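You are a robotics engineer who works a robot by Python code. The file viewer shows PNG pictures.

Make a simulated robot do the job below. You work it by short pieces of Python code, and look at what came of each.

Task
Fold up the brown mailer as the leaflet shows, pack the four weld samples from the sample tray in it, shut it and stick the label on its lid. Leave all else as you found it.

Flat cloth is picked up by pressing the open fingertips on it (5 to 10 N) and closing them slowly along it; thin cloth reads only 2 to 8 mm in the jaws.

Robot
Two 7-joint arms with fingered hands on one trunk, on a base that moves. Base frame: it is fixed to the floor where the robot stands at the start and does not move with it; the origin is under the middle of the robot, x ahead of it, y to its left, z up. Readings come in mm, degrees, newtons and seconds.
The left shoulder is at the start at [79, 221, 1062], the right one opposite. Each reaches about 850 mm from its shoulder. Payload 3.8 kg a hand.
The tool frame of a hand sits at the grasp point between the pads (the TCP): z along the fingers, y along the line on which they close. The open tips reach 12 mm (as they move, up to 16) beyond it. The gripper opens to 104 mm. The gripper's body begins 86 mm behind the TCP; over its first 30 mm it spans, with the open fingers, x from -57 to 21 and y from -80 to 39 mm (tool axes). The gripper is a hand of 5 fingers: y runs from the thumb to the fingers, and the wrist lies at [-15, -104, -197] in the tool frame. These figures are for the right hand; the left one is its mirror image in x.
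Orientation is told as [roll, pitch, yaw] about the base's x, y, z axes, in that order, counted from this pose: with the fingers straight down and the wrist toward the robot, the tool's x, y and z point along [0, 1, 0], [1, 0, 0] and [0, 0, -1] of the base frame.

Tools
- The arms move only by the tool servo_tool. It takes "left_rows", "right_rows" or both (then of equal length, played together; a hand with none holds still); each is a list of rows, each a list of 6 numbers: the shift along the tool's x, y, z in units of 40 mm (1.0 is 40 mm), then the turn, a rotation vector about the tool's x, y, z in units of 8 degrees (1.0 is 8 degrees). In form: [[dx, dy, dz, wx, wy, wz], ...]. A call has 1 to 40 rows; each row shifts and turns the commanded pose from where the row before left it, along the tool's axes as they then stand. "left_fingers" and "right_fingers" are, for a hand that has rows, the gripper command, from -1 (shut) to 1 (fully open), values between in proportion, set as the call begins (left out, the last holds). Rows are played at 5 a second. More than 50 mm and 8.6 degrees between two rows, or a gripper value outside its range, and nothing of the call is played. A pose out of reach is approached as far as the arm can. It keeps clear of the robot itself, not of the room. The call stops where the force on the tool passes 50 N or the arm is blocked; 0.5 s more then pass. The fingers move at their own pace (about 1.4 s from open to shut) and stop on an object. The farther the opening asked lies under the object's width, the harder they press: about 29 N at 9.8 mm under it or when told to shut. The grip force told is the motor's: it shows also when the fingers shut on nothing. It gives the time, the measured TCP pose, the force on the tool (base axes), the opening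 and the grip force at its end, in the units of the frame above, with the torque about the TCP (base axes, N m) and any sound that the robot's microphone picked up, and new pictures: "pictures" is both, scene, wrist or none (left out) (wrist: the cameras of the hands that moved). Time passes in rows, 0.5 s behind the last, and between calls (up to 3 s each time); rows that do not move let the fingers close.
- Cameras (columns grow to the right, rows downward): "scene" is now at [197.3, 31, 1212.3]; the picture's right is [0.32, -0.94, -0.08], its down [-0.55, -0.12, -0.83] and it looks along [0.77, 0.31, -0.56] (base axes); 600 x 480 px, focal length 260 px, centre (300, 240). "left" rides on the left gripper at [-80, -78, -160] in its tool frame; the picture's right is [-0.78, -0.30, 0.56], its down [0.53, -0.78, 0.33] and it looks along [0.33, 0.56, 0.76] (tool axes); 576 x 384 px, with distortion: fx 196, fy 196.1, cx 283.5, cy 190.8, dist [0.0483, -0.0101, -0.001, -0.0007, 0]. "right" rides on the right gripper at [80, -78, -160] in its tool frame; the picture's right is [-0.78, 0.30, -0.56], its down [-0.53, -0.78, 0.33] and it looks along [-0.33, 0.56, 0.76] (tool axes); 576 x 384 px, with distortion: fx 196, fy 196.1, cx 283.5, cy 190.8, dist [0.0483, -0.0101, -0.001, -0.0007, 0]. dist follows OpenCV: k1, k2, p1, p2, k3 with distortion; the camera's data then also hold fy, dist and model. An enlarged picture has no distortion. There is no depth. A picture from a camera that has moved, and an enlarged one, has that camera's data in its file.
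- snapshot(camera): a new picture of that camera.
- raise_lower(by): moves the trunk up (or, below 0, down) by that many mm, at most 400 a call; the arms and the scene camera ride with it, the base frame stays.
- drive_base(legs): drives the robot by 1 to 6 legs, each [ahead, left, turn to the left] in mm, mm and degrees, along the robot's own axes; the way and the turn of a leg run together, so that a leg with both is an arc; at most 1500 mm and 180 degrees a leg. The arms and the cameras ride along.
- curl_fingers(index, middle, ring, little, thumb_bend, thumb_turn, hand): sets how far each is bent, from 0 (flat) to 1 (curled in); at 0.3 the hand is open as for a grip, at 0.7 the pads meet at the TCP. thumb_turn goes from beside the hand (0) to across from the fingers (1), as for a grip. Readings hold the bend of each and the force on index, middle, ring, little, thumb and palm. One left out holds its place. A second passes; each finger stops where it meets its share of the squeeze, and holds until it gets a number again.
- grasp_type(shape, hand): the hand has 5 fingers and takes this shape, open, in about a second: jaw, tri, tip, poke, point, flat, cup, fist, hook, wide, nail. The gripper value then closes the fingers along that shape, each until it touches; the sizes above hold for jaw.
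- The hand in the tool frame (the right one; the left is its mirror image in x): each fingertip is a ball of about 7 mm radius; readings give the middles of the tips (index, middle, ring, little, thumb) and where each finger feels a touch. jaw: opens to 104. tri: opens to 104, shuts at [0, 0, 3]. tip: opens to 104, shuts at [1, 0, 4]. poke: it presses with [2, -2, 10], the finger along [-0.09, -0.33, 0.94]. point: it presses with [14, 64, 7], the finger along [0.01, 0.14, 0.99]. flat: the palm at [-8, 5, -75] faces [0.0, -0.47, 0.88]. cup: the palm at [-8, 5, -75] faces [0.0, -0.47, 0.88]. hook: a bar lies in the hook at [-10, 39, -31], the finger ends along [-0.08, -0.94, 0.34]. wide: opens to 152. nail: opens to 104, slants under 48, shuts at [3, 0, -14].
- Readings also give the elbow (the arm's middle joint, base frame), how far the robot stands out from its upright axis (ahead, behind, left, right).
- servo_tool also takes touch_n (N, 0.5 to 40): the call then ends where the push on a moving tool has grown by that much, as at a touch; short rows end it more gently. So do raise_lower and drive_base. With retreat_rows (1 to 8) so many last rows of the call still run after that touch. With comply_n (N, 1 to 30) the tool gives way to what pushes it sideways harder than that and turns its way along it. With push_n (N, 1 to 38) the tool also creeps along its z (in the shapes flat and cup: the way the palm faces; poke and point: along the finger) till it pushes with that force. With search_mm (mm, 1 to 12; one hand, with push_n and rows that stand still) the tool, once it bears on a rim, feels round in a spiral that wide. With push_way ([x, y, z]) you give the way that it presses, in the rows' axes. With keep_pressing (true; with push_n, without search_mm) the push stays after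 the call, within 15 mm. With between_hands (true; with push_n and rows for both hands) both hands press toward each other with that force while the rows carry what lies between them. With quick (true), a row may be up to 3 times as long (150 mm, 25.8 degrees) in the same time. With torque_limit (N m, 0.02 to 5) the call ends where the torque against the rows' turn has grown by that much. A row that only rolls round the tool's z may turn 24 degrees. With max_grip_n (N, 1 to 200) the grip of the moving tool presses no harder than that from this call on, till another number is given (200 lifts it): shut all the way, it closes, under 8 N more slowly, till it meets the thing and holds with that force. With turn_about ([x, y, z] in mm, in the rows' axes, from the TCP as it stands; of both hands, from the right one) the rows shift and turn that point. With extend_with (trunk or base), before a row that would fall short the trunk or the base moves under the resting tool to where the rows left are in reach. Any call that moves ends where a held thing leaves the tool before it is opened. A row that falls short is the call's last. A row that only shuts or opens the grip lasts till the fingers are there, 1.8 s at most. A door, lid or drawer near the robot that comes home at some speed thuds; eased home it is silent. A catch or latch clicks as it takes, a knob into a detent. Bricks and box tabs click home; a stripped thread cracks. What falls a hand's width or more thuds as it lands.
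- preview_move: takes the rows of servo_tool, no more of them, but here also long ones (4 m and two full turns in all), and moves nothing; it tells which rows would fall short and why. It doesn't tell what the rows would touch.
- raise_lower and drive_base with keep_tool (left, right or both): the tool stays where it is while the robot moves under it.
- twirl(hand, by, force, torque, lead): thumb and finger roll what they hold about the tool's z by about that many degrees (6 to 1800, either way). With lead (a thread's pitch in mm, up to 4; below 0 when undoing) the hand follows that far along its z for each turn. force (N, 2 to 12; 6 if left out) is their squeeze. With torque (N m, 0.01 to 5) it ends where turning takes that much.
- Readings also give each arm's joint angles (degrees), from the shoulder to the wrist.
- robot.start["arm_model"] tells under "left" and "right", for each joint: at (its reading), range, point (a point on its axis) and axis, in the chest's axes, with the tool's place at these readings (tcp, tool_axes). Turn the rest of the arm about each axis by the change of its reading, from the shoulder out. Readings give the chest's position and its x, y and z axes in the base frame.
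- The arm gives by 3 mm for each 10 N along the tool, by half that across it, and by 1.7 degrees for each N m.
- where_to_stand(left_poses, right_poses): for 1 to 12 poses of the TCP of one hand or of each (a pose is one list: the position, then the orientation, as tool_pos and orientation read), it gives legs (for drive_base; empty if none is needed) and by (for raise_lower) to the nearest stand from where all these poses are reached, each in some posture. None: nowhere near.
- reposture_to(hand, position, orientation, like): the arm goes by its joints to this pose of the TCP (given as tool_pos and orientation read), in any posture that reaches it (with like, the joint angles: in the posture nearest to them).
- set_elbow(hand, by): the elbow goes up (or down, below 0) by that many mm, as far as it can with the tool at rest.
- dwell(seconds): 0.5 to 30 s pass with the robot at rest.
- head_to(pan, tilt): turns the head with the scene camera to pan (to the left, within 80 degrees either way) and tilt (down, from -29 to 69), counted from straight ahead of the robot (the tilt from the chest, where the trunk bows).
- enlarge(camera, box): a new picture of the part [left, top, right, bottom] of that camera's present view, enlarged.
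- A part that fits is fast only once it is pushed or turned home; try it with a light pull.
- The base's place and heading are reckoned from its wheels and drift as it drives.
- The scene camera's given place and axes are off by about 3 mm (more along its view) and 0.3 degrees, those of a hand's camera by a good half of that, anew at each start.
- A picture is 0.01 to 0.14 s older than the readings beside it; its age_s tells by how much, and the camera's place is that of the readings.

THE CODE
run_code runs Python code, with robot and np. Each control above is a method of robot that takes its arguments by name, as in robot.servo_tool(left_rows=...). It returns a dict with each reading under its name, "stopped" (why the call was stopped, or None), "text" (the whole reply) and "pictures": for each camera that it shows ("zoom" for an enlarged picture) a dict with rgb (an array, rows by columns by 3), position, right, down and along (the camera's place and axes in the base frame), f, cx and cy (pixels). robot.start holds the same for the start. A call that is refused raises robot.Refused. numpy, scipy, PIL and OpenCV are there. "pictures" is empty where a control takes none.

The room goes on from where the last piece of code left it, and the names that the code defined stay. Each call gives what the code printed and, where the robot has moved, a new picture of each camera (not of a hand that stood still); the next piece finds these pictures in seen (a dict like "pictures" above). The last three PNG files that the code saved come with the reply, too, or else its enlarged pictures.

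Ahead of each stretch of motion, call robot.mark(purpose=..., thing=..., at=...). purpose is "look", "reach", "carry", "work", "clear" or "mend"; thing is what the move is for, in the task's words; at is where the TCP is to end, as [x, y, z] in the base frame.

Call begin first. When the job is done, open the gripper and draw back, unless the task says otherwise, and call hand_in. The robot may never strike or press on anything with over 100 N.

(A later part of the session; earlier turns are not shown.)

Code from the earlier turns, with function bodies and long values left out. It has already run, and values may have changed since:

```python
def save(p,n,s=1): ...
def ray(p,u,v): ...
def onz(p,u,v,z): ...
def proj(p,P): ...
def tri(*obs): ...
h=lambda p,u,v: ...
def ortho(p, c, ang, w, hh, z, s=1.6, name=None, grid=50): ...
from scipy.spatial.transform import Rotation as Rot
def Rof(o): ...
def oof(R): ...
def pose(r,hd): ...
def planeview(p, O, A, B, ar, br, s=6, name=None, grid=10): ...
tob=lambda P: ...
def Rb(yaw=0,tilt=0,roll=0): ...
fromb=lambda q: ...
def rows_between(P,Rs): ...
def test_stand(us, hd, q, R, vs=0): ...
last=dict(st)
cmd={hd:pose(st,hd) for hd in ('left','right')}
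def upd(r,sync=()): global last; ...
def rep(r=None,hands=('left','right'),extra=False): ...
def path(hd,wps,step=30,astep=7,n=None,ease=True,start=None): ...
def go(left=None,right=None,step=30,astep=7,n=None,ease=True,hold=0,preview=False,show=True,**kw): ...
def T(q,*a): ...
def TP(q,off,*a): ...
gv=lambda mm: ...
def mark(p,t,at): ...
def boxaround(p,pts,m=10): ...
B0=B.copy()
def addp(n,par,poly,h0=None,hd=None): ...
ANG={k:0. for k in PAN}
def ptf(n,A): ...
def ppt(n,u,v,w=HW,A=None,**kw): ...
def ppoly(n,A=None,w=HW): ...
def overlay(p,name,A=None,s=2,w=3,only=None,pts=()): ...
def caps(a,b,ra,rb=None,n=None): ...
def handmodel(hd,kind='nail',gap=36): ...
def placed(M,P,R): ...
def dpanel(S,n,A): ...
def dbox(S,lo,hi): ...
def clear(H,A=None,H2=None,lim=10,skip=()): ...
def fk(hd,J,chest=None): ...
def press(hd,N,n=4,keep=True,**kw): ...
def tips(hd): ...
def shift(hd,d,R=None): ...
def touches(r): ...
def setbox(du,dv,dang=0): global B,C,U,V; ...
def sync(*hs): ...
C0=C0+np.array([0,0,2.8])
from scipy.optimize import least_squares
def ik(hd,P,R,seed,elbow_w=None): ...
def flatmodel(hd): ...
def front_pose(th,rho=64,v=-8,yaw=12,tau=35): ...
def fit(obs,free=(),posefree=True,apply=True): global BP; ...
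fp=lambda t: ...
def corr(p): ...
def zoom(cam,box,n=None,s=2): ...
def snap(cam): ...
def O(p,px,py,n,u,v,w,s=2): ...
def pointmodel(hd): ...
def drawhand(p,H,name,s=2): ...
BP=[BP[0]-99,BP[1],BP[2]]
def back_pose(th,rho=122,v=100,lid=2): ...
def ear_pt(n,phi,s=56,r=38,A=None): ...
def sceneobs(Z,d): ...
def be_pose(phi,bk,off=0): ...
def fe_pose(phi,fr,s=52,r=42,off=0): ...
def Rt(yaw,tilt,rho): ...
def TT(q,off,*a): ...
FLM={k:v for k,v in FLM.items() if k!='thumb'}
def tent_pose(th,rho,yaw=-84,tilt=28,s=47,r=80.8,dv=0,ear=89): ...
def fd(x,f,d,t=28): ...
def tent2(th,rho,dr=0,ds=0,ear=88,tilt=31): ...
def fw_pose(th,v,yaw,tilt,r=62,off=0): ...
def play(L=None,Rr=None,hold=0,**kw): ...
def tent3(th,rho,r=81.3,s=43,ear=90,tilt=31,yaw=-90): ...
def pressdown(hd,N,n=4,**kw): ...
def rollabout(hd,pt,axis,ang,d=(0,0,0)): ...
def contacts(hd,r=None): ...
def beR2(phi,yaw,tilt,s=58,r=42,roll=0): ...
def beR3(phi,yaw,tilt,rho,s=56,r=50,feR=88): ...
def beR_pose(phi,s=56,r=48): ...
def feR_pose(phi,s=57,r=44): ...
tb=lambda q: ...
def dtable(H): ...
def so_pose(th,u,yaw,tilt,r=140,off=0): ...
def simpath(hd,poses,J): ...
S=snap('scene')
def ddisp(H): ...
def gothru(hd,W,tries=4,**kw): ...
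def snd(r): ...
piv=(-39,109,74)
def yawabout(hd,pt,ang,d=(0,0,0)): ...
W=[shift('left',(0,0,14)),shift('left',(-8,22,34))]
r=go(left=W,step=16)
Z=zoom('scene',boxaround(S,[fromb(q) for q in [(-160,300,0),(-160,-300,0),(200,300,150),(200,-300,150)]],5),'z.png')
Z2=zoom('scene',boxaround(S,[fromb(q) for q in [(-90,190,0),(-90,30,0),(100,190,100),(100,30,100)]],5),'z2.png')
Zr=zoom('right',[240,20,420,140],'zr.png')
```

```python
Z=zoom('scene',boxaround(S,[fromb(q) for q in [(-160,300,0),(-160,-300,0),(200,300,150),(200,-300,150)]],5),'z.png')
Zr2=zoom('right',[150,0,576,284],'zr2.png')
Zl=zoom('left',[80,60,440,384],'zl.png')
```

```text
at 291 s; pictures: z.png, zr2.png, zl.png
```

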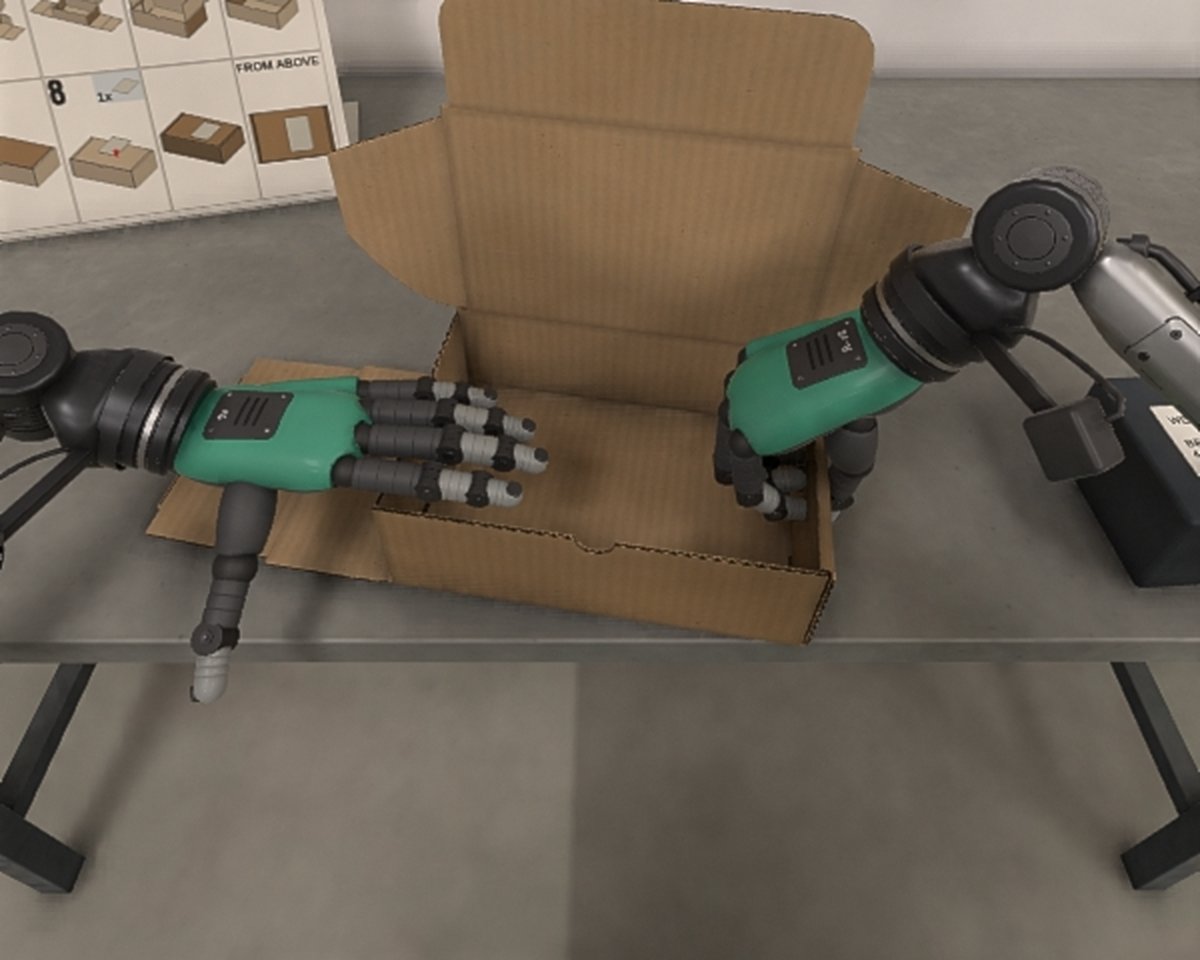

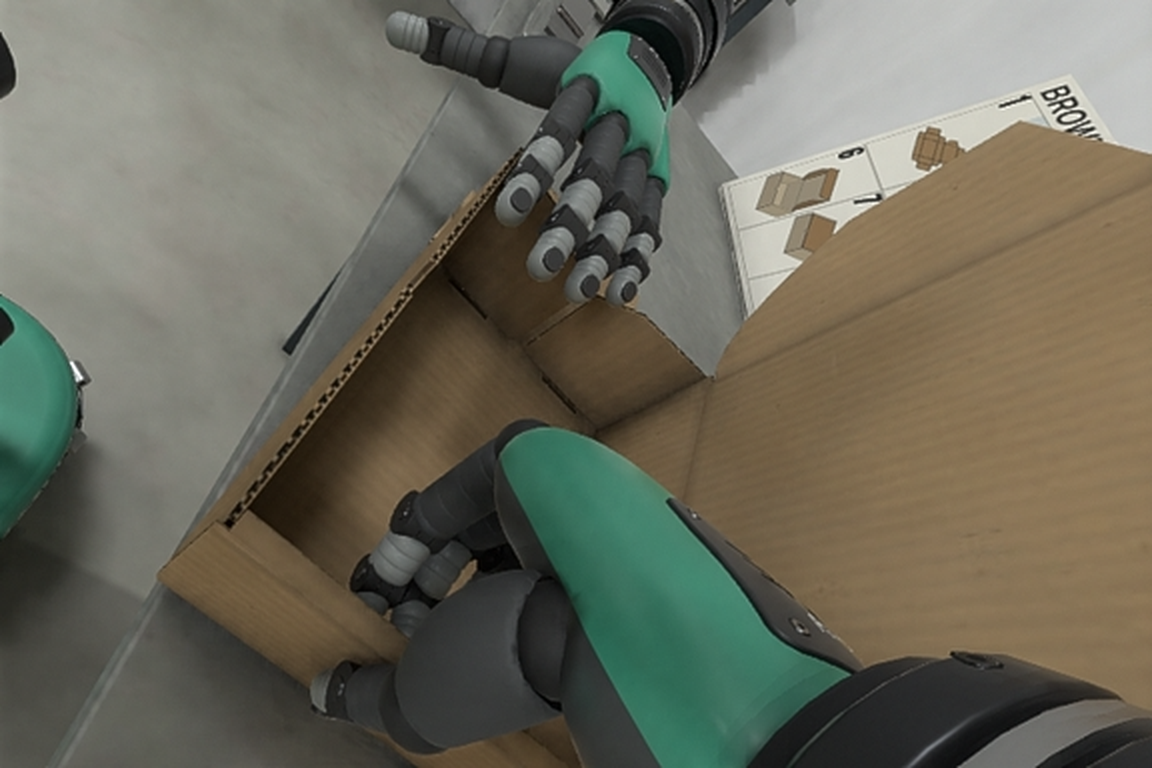

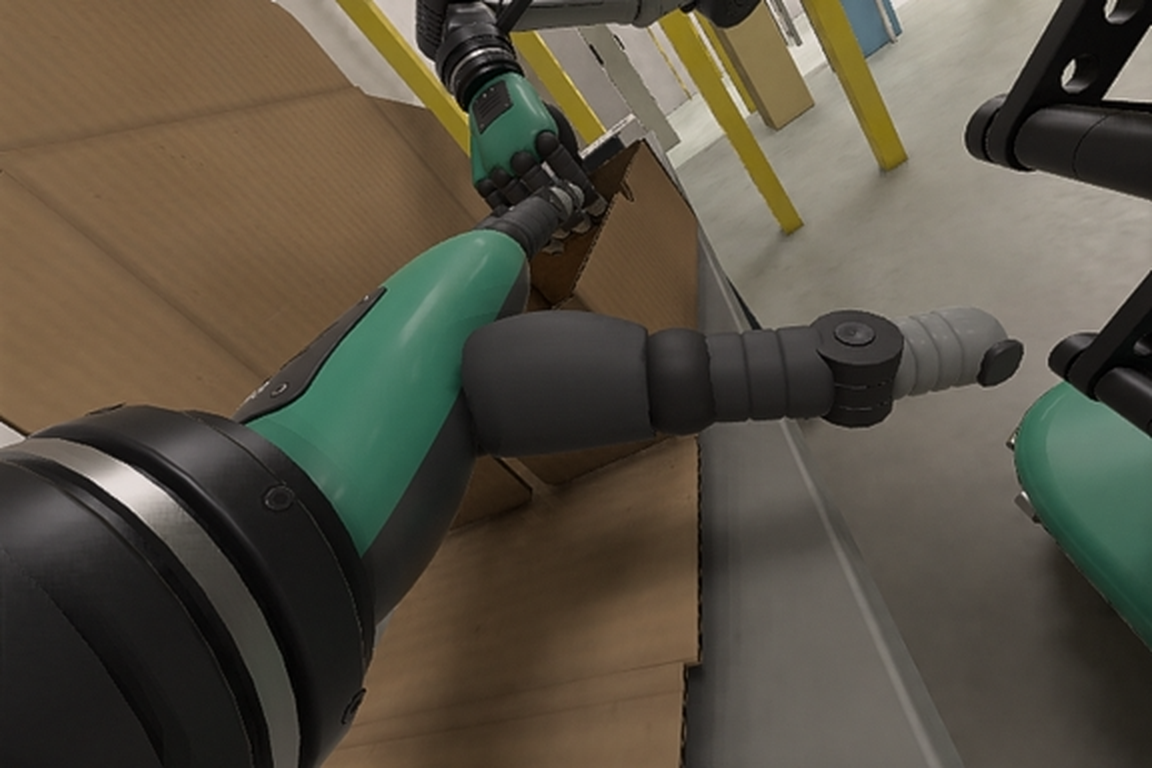

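```python
def fit6(obs,free=(),apply=True):
    global BP
    x0=np.r_[BP,0,0,0,[ANG[k] for k in free]]
    def f(x):
        setbox(*x[:3]); A=dict(ANG,**dict(zip(free,x[6:]))); e=[]; Q=Rot.from_euler('xy',x[4:6],degrees=True).as_matrix()
        for p,px,py,s,n,u,v,w in obs:
            P=fromb(Q@ppt(n,u,v,w,A)+np.array([0,0,x[3]])); o,d=ray(p,px/s-.5+.5/s,py/s-.5+.5/s); e+=list(np.cross(P-o,d))
        return np.r_[e,(x-x0)*0.02]
    s=least_squares(f,x0); e=f(s.x)[:3*len(obs)].reshape(-1,3)
    print('pose',s.x[:3],'lift,rollU,pitchV',s.x[3:6],dict(zip(free,s.x[6:].round(1))),'res',np.linalg.norm(e,axis=1))
    if apply: BP=list(s.x[:3]); ANG.update(dict(zip(free,s.x[6:])))
    setbox(*BP)
obs=[(Z,146,533,2,'siL',-76.5,286,3),(Z,257,360,2,'siL',76.5,286,3),(Z,265,563,2,'soL',-81.4,202.6,3),(Z,374,508,2,'front',-158.4,122.1,1.5),(Z,827,574,2,'front',-158.4,-122.1,1.5),(Z,458,308,2,'back',158.4,122.1,1.5),(Z,806,644,2,'soR',-81.4,-124.6,1.5),
(Z,329,154,2,'leL',287,182.7,3),(Z,440,117,2,'leL',309.8,113.2,3),(Z,971,209,2,'leR',287,-182.7,3),(Z,859,160,2,'leR',309.8,-113.2,3),
(Zr2,159,576,2,'soR',-81.4,-124.6,0),(Zr2,521,149,2,'front',-158.4,122.1,1.5),(Zr2,709,378,2,'back',158.4,122.1,1.5),(Zr2,527,346,2,'beL',83.4,198.6,3),(Zr2,634,310,2,'beL',152.9,173.8,1.5),(Zr2,513,339,2,'feL',-83.4,198.6,3),
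(Zr,636,236,2,'front',-158.4,122.1,1.5),(Zr,648,695,2,'beL',83.4,198.6,3),(Zr,917,624,2,'beL',152.9,173.8,1.5),(Zr,808,582,2,'beL',140,198.6,1.5),(Zr,610,682,2,'feL',-83.4,198.6,3),
(Zl,700,663,2,'soL',-81.4,202.6,3),(Zl,641,141,2,'front',-158.4,-122.1,1.5),(Zl,531,499,2,'beL',83.4,198.6,0),(Zl,551,485,2,'feL',-83.4,198.6,0)]
ANG.update(feL=90,beL=90)
fit6(obs,('back','front','feL','beL','lid','leL','leR'))
rep(); print(contacts('right'))
```

```text
pose [-105.7   -5.2   -8.1] lift,rollU,pitchV [3.5 1.8 0.3] {'back': np.float64(90.4), 'front': np.float64(90.3), 'feL': np.float64(91.6), 'beL': np.float64(88.3), 'lid': np.float64(0.5), 'leL': np.float64(10.1), 'leR': np.float64(-0.6)} res [2.2 0.9 1.2 0.6 0.9 0.7 0.8 1.2 2.7 1.2 2.4 0.7 1.1 1.8 3.4 6.1 1.9 1.1 3.8 1.5 2.  1.2 3.3 1.  1.5 2.5]
  > left joints allow a turn about the tool's z of: [120.0, -210.0]
left t 291.3 q [-68.7 116.5  31.2] yaw,tilt,roll [-83.1  30.9  -3.6] F [0.6 0.8 0.1] gap 157.9 ff [0.0, 0.1, 0.0, 0.0, 0.0, 0.1] lag [0. 0. 0.]
right t 291.3 q [ -21.1 -107.9   44.9] yaw,tilt,roll [97.3 -3.9  0.7] F [ 0.1  0.7 -0.1] gap 8.0 ff [9.2, 5.9, 5.1, 0.0, 20.2, 0.0] lag [ 0.6 -2.7  3.6]
{'index': array([ -26. , -119. ,   51.7]), 'middle': array([ -13.3, -119.4,   55.6]), 'ring': array([   1.7, -119.3,   58.4]), 'thumb': array([ -16.8, -127.6,   42.2])}
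at 291 s; pictures: none, as the robot has not moved
```

```python
MFL=np.array([11.1,108.2,-19.2])
def boxT(bp,roll=0):
    Bm=B0@Rot.from_euler('z',bp[2],degrees=True).as_matrix(); Cm=C0+B0@np.array([bp[0],bp[1],0.])
    Q=Rot.from_euler('x',roll,degrees=True).as_matrix(); e=np.array([0,-126,0.])
    return Bm@Q, Cm+Bm@(e-Q@e)
def carry(hd,T0,T1,dz=0):
    P,R=cmd[hd]; M=T1[0]@T0[0].T; return (T1[1]+M@(P-T0[1])+np.array([0,0,dz]),M@R)
T0=boxT(BP,1.8); BPn=[-100,-5,0.]
RW=[carry('right',T0,boxT([-102,-5,-4],3.5),1),carry('right',T0,boxT(BPn,6.5),0)]
BPold=list(BP); BP=BPn; setbox(*BP)
def dtray(H): return min(dbox(S_,(-190,455,0),(25,760,22)) for S_ in H.values())
for yaw in (-88,-78,-70):
    J=np.array(last['left_joint angles'])
    for q,t in (((-5,200,110),24),((-5,315,60),16),((-5,312,12),12),((-5,262,12),12)):
        P,R=TP(q,MFL,yaw,t); J,e,el=ik('left',P,R,J); H=placed(FLM,P,R); print(yaw,q,J.round(),round(e,1),el.round(),'table',round(dtable(H)),'tray',round(dtray(H)))
```

```text
-88 (-5, 200, 110) [ 25.  55. -11.  86. 117. -88. -83.] 0.0 [-339.  461.  176.] table 69 tray 97
-88 (-5, 315, 60) [ 33.  58. -15.  65. 111. -98. -98.] 0.0 [-322.  467.  197.] table 42 tray 26
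-88 (-5, 312, 12) [  32.   56.  -17.   64.  106.  -94. -101.] 0.0 [-321.  462.  188.] table 5 tray -8
-88 (-5, 262, 12) [ 27.  56. -16.  75. 107. -89. -94.] 0.0 [-334.  461.  180.] table 5 tray 30
-78 (-5, 200, 110) [  9.  56.   2.  97. 115. -78. -77.] 0.0 [-386.  468.  172.] table 77 tray 99
-78 (-5, 315, 60) [ 14.  61.  -0.  78. 113. -88. -90.] 0.0 [-371.  479.  193.] table 52 tray 37
-78 (-5, 312, 12) [ 15.  59.  -4.  76. 108. -85. -92.] 0.0 [-369.  473.  184.] table 5 tray 5
-78 (-5, 262, 12) [ 11.  58.  -4.  86. 107. -80. -85.] 0.0 [-378.  470.  177.] table 5 tray 30
-70 (-5, 200, 110) [ -2.  51.  13. 106. 108. -74. -69.] 0.0 [-420.  454.  151.] table 85 tray 102
-70 (-5, 315, 60) [  1.  57.  14.  87. 109. -84. -82.] 0.0 [-407.  472.  176.] table 53 tray 46
-70 (-5, 312, 12) [  2.  55.  10.  85. 104. -81. -84.] 0.0 [-404.  467.  169.] table 5 tray 17
-70 (-5, 262, 12) [ -0.  54.   8.  94. 102. -76. -78.] 0.0 [-412.  462.  161.] table 5 tray 32
at 291 s; pictures: none, as the robot has not moved
```

```python
WL=[TP((-15,110,118),MFL,-84,28),TP((-5,215,112),MFL,-74,20),TP((0,312,72),MFL,-70,14),TP((0,314,14),MFL,-70,12)]
sync('left')
PsL,RsL=path('left',WL,32,7,None,True); n=len(PsL)-1
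PsR,RsR=path('right',RW,30,7,n-4,True); PsR=np.vstack([[PsR[0]]*4,PsR]); RsR=np.concatenate([[RsR[0]]*4,RsR])
print(robot.preview_move(left_rows=rows_between(PsL,RsL),right_rows=rows_between(PsR,RsR))['text'][:200])
mark('reach','left side flap',WL[-1][0])
r=play((PsL,RsL),(PsR,RsR),hold=1)
print(tips('left'),contacts('right'))
S=snap('scene')
Z=zoom('scene',boxaround(S,[fromb(q) for q in [(-160,380,0),(-160,-200,0),(200,380,150),(200,-200,150)]],5),'z.png')
Zl=zoom('left',[150,60,450,260],'zl.png')
```

```text
every row is in reach
left fingertips at the last pose, as now bent (base frame): [[497.0, 634.0, 815.0], [522.0, 636.0, 813.0], [535.0, 655.0, 816.0], [542.0, 687.0, 824.0], [347.0, 719.0, 812.0]]
ri
  > left joints allow a turn about the tool's z of: [110.0, -60.0]
  > right joints allow a turn about the tool's z of: [150.0, -140.0]
left t 294.9 q [-44.5 406.8 -28.4] yaw,tilt,roll [-70.   12.2  -0.1] F [-0.5  0.1  0.3] gap 157.9 ff [0.1, 0.0, 0.0, 0.1, 0.0, 0.1] lag [-0.7 -0.9  1.1]
right t 294.9 q [ -21.8 -110.3   47. ] yaw,tilt,roll [97.   0.7  0.5] F [ 0.4  0.2 -0.6] gap 8.1 ff [9.0, 5.8, 5.1, 0.0, 20.0, 0.0] lag [ 1.3 -4.3  2.6]
[[ -25.3  319.3   15.4]
 [  -0.1  317.5   13.1]
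 [  17.2  332.5   15.9]
 [  29.2  362.9   24.2]
 [-156.1  432.3   11.7]] {'index': array([ -25.6, -121.8,   52.2]), 'middle': array([ -14.4, -123.1,   56.9]), 'ring': array([   0.2, -123.1,   59.8]), 'thumb': array([ -17.7, -129.6,   42.8])}
at 295 s; pictures: scene, right, left, z.png, zl.png
```

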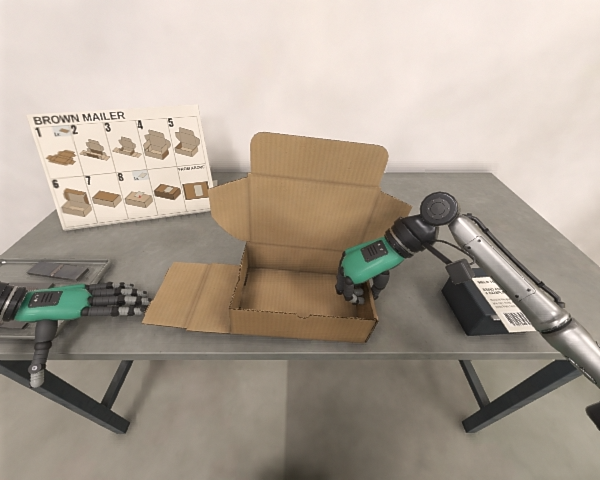

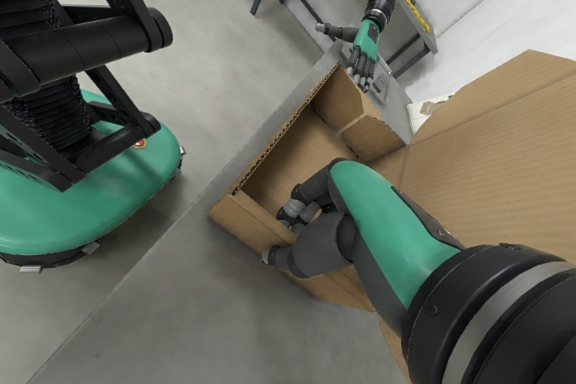

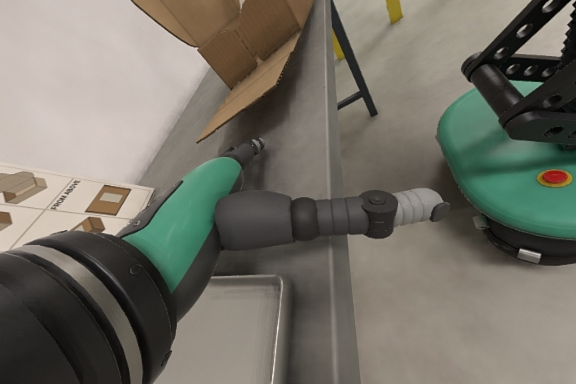

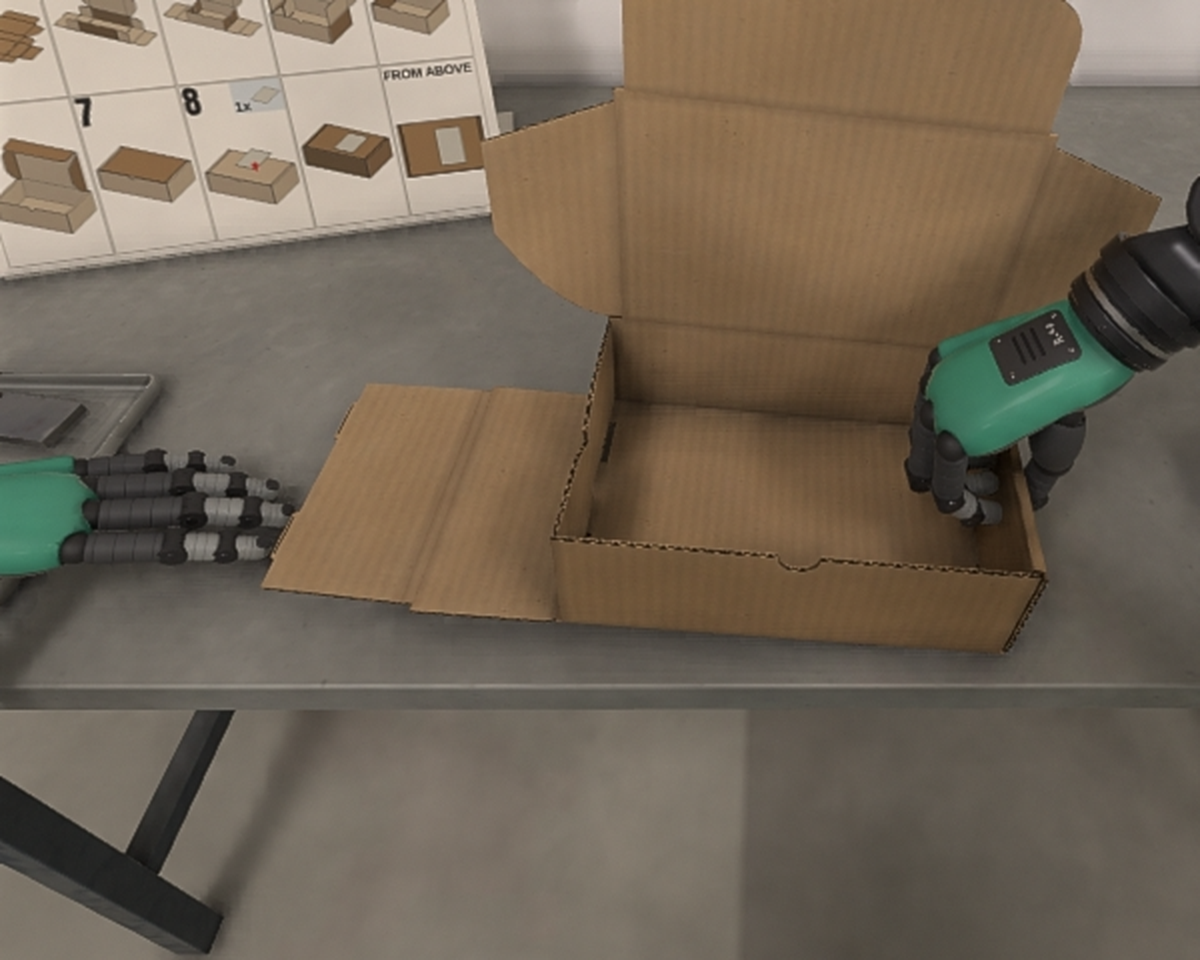

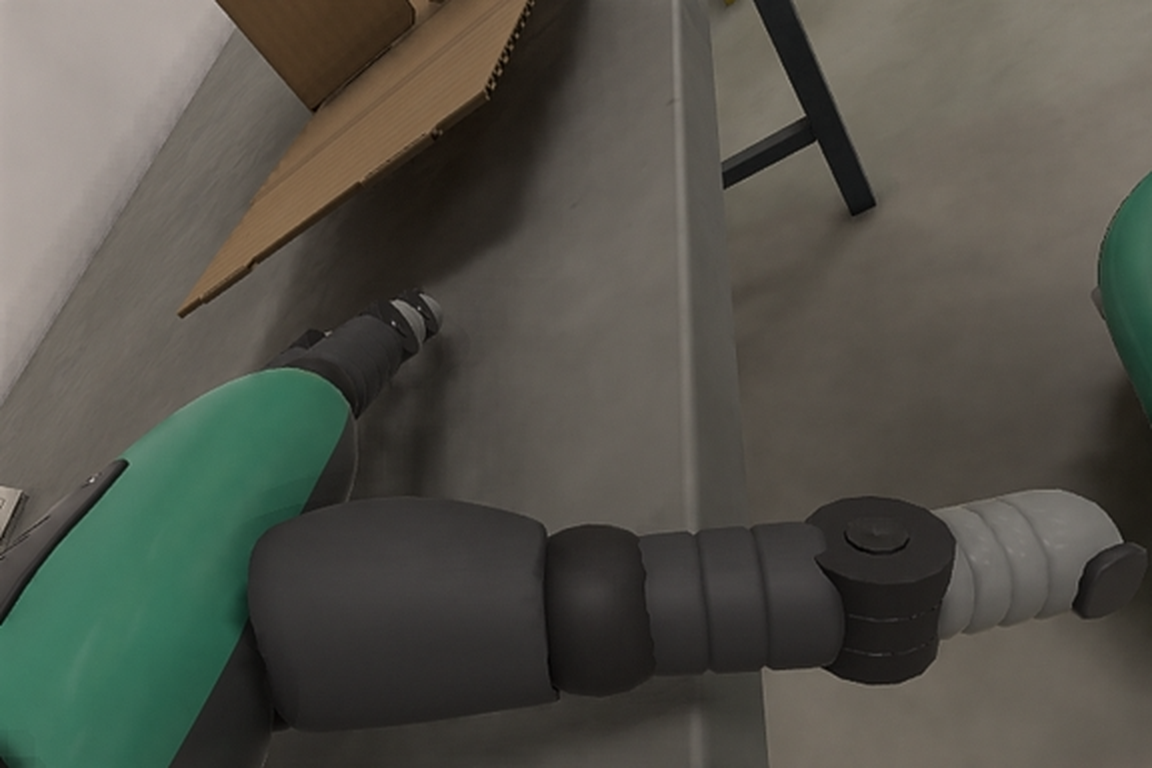

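```python
WL=[TP((0,256,14),MFL,-70,12)]
mark('reach','left side flap',WL[-1][0])
r=go(left=WL,step=22)
RW=[carry('right',boxT(BP,6.5),boxT(BP,0.5),-2.5)]
mark('carry','mailer',RW[-1][0])
r=go(right=RW,n=4,hold=0); print(snd(r),contacts('left'))
mark('clear','right side wall',RW[-1][0])
r=upd(robot.curl_fingers(hand='right',index=0.56,middle=0.56,ring=0.56,little=0.56,thumb_bend=0.56)); rep(r,('right',),extra=True); print(snd(r),contacts('right'),tips('right'))
Z=zoom('scene',boxaround(S,[fromb(q) for q in [(-160,380,0),(-160,-200,0),(200,380,150),(200,-200,150)]],5),'z.png'); overlay(Z,'zo.png')
Z2=zoom('scene',boxaround(S,[fromb(q) for q in [(-70,-60,0),(-70,-150,0),(80,-60,60),(80,-150,60)]],5),'z2.png')
```

```text
> left joints allow a turn about the tool's z of: [120.0, -160.0]
left t 295.9 q [-45.4 349.5 -26.8] yaw,tilt,roll [-69.8  12.   -0.1] F [-0.7 -0.9  1.6] gap 157.9 ff [0.1, 0.1, 0.1, 0.0, 0.0, 0.0] lag [ 0.1 -1.6 -0.5]
  > right joints allow a turn about the tool's z of: [120.0, -140.0]
right t 297.2 q [ -23.2 -105.6   45.3] yaw,tilt,roll [97.3 -5.   0.9] F [ 0.1 -1.5  4.1] gap 8.6 ff [10.8, 5.6, 4.7, 0.0, 22.6, 0.1] lag [ 2.7 -3.9  0.3]
[] {'index': array([-38. , 288.5,  44.7])}
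right t 298.6 q [ -22.9 -107.3   43.5] yaw,tilt,roll [97.4 -4.9  0.9] F [ 0.1 -0.4  1. ] gap 50.9 ff [0.1, 0.5, 0.0, 0.0, 1.3, 0.1] lag [ 2.5 -2.2  2.1]
   tips [[7.5, 28.5, 1.9], [-10.6, 25.9, 2.7], [-24.7, 25.3, 0.2], [-43.3, 28.0, -12.0], [-2.1, -38.1, 3.5]] bend [0.55, 0.56, 0.57, 0.56, 0.49, 1.0] 
   J [46.6, 35.4, -36.6, 103.1, 78.6, -92.4, -51.3] elbow [-247.3 -373.7  150.6]
[] {'middle': array([-19.6, -83.6,  31.4]), 'thumb': array([ -17. , -138.8,   79.7])} [[ -34.1  -80.3   39.3]
 [ -15.8  -80.6   38.4]
 [  -1.7  -79.2   40.8]
 [  16.5  -73.1   52.4]
 [ -16.  -145.    43.2]]
at 299 s; pictures: scene, right, left, z.png, zo.png, z2.png
```

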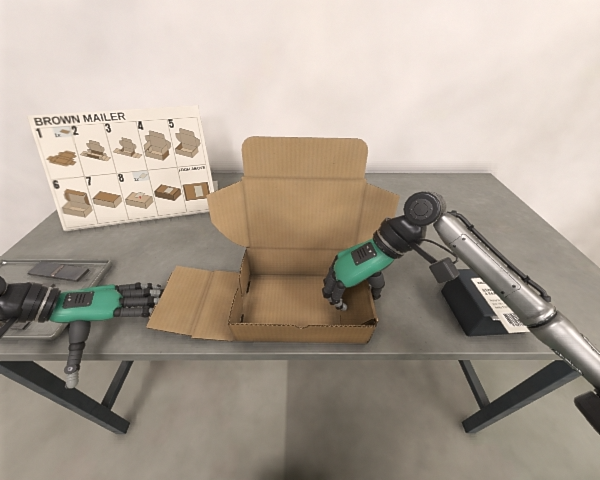

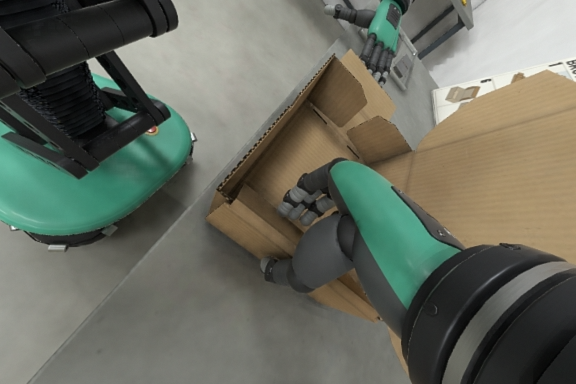

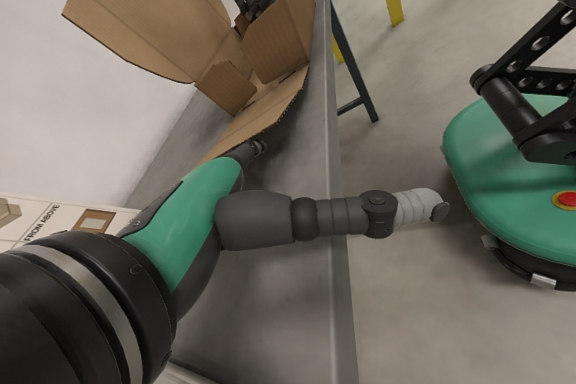

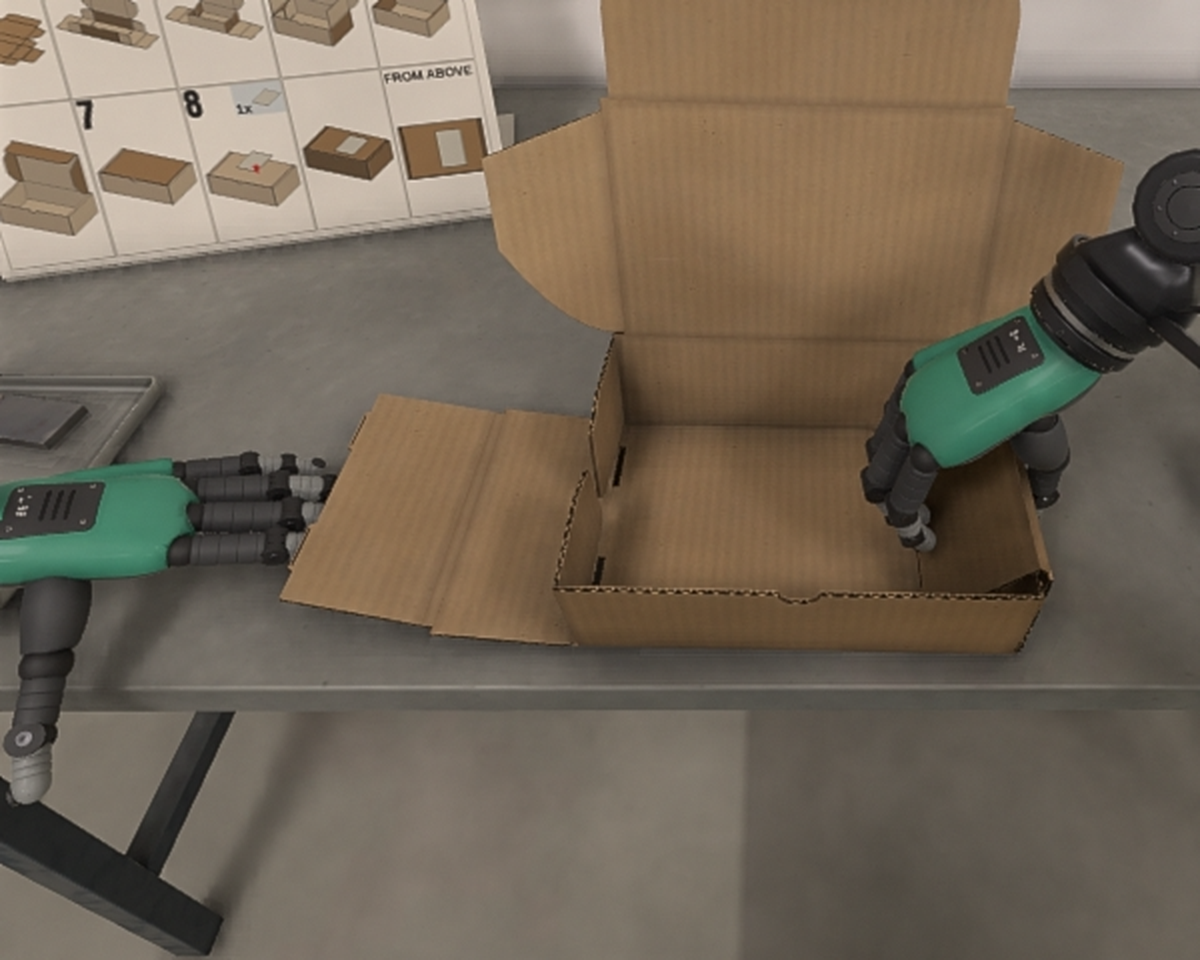

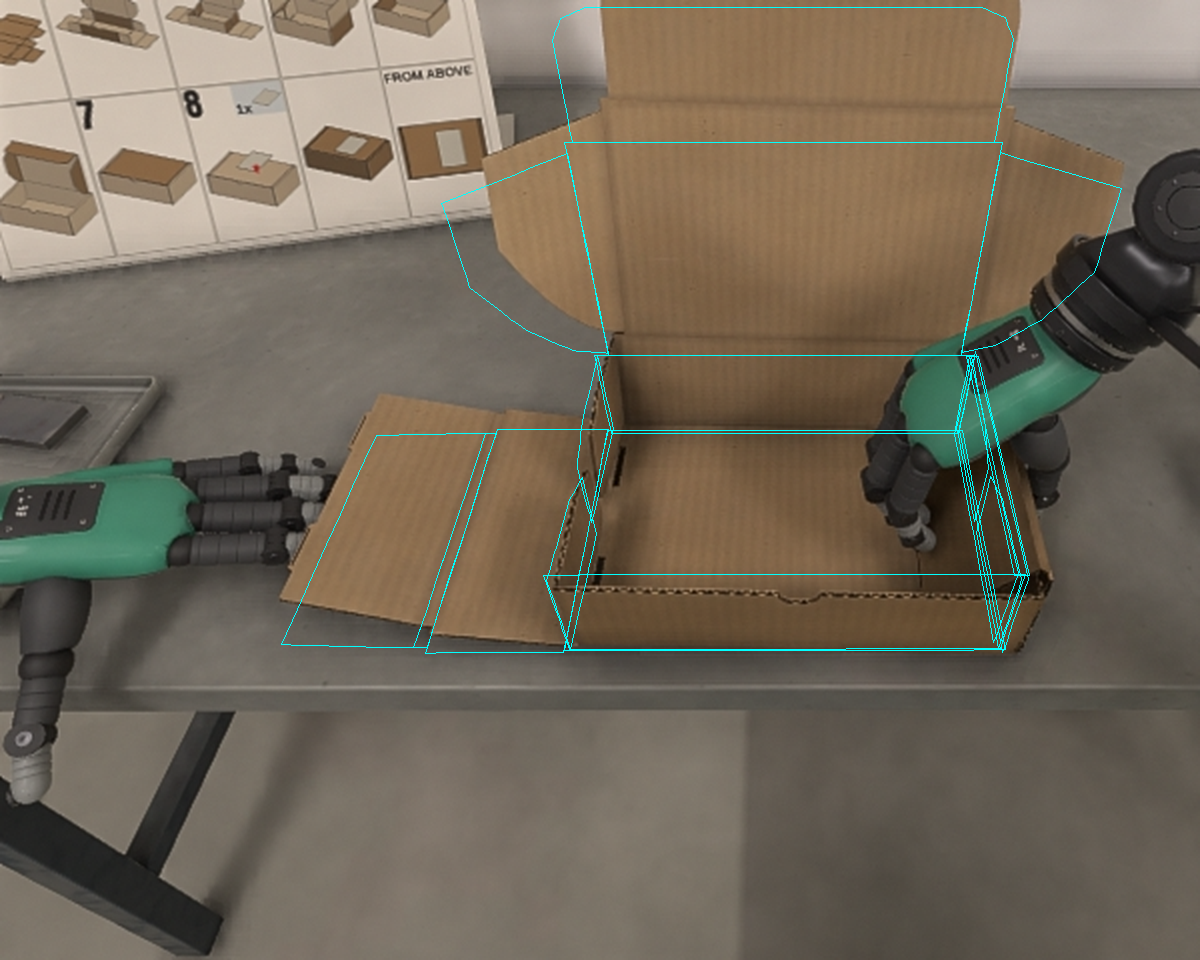

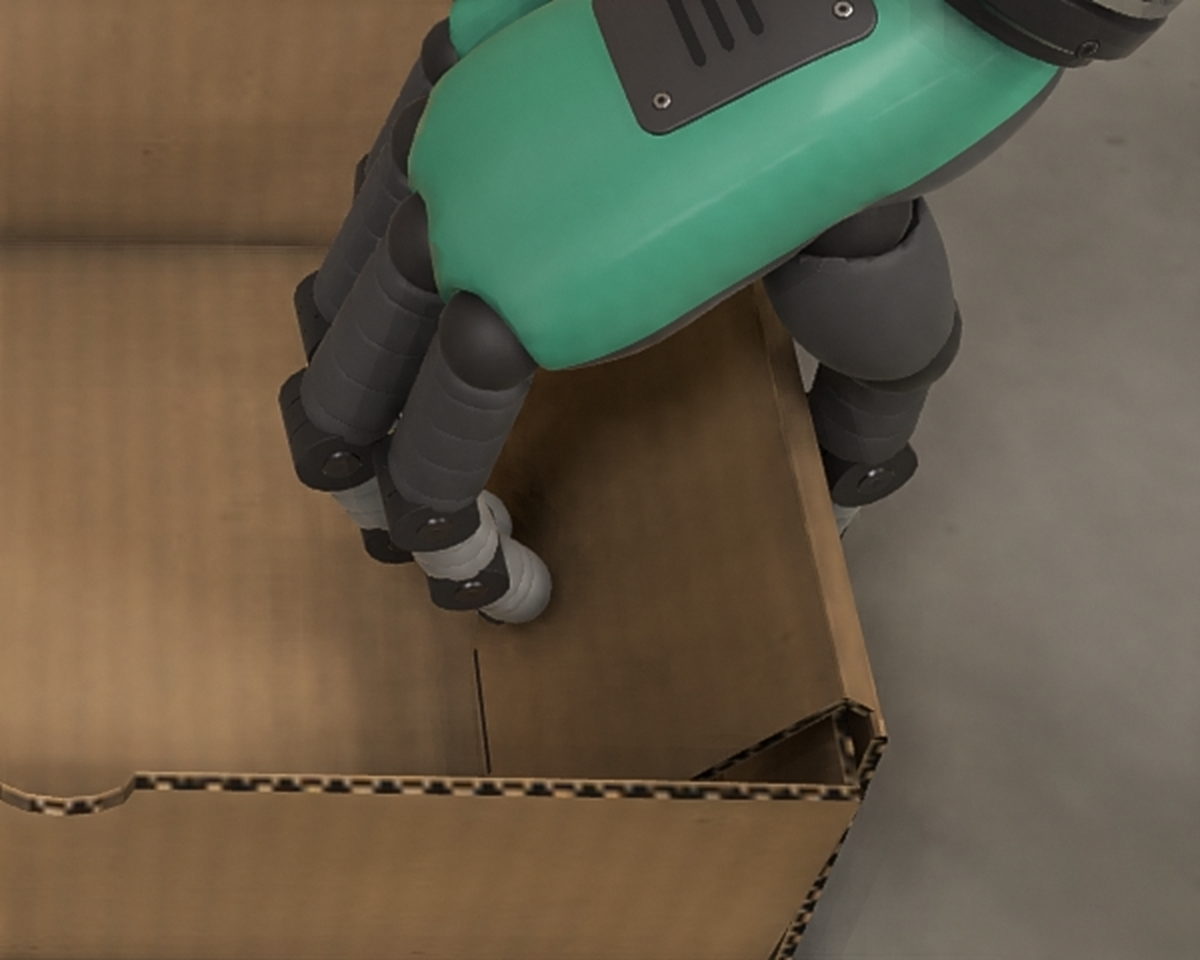

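```python
sync('right')
p,R=cmd['right']
W=[yawabout('right',tob(p),-6,(2,-5,-2))]
mark('mend','right inner wall',W[0][0])
r=go(right=W,n=2,ease=False,max_grip_n=12)
r=upd(robot.curl_fingers(hand='right',index=0.68,middle=0.68,thumb_bend=0.7)); rep(r,('right',),extra=True); print(snd(r),contacts('right'),tips('right'))
Z=zoom('scene',boxaround(S,[fromb(q) for q in [(-160,380,0),(-160,-200,0),(200,380,150),(200,-200,150)]],5),'z.png')
Z2=zoom('scene',boxaround(S,[fromb(q) for q in [(-90,-60,0),(-90,-150,0),(60,-60,80),(60,-150,80)]],5),'z2.png')
Zr=zoom('right',[190,150,340,280],'zr.png')
```

```text
> right joints allow a turn about the tool's z of: [120.0, -140.0]
right t 300.1 q [ -20.2 -110.4   42.1] yaw,tilt,roll [91.6 -4.8  0.9] F [-0.7  0.5  0.1] gap 41.0 ff [0.7, 0.4, 0.0, 0.1, 1.2, 0.1] lag [-0.7 -1.9 -0.6]
right t 301.5 q [ -19.8 -111.8   41.5] yaw,tilt,roll [91.5 -4.7  0.8] F [ 0.7 -0.5  2.7] gap 33.7 ff [0.1, 2.8, 0.1, 0.1, 3.0, 0.1] lag [-1.2 -0.5  0. ]
   tips [[6.6, 22.0, 3.8], [-12.3, 21.8, 8.7], [-26.1, 25.1, 0.2], [-43.3, 28.0, -12.0], [-3.4, -25.3, 3.7]] bend [0.59, 0.56, 0.57, 0.56, 0.6, 1.0] 
   J [45.0, 36.7, -35.3, 104.6, 77.1, -90.2, -46.9] elbow [-254.8 -377.9  146.3]
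[] {'middle': array([ -8.4, -94.8,  29.2]), 'thumb': array([ -16.6, -131.7,   39.7])} [[ -27.   -90.4   36. ]
 [  -8.1  -90.5   30.9]
 [   5.7  -86.2   38.9]
 [  22.9  -81.9   50.6]
 [ -15.8 -137.3   39.8]]
at 301 s; pictures: scene, right, left, z.png, z2.png, zr.png
```

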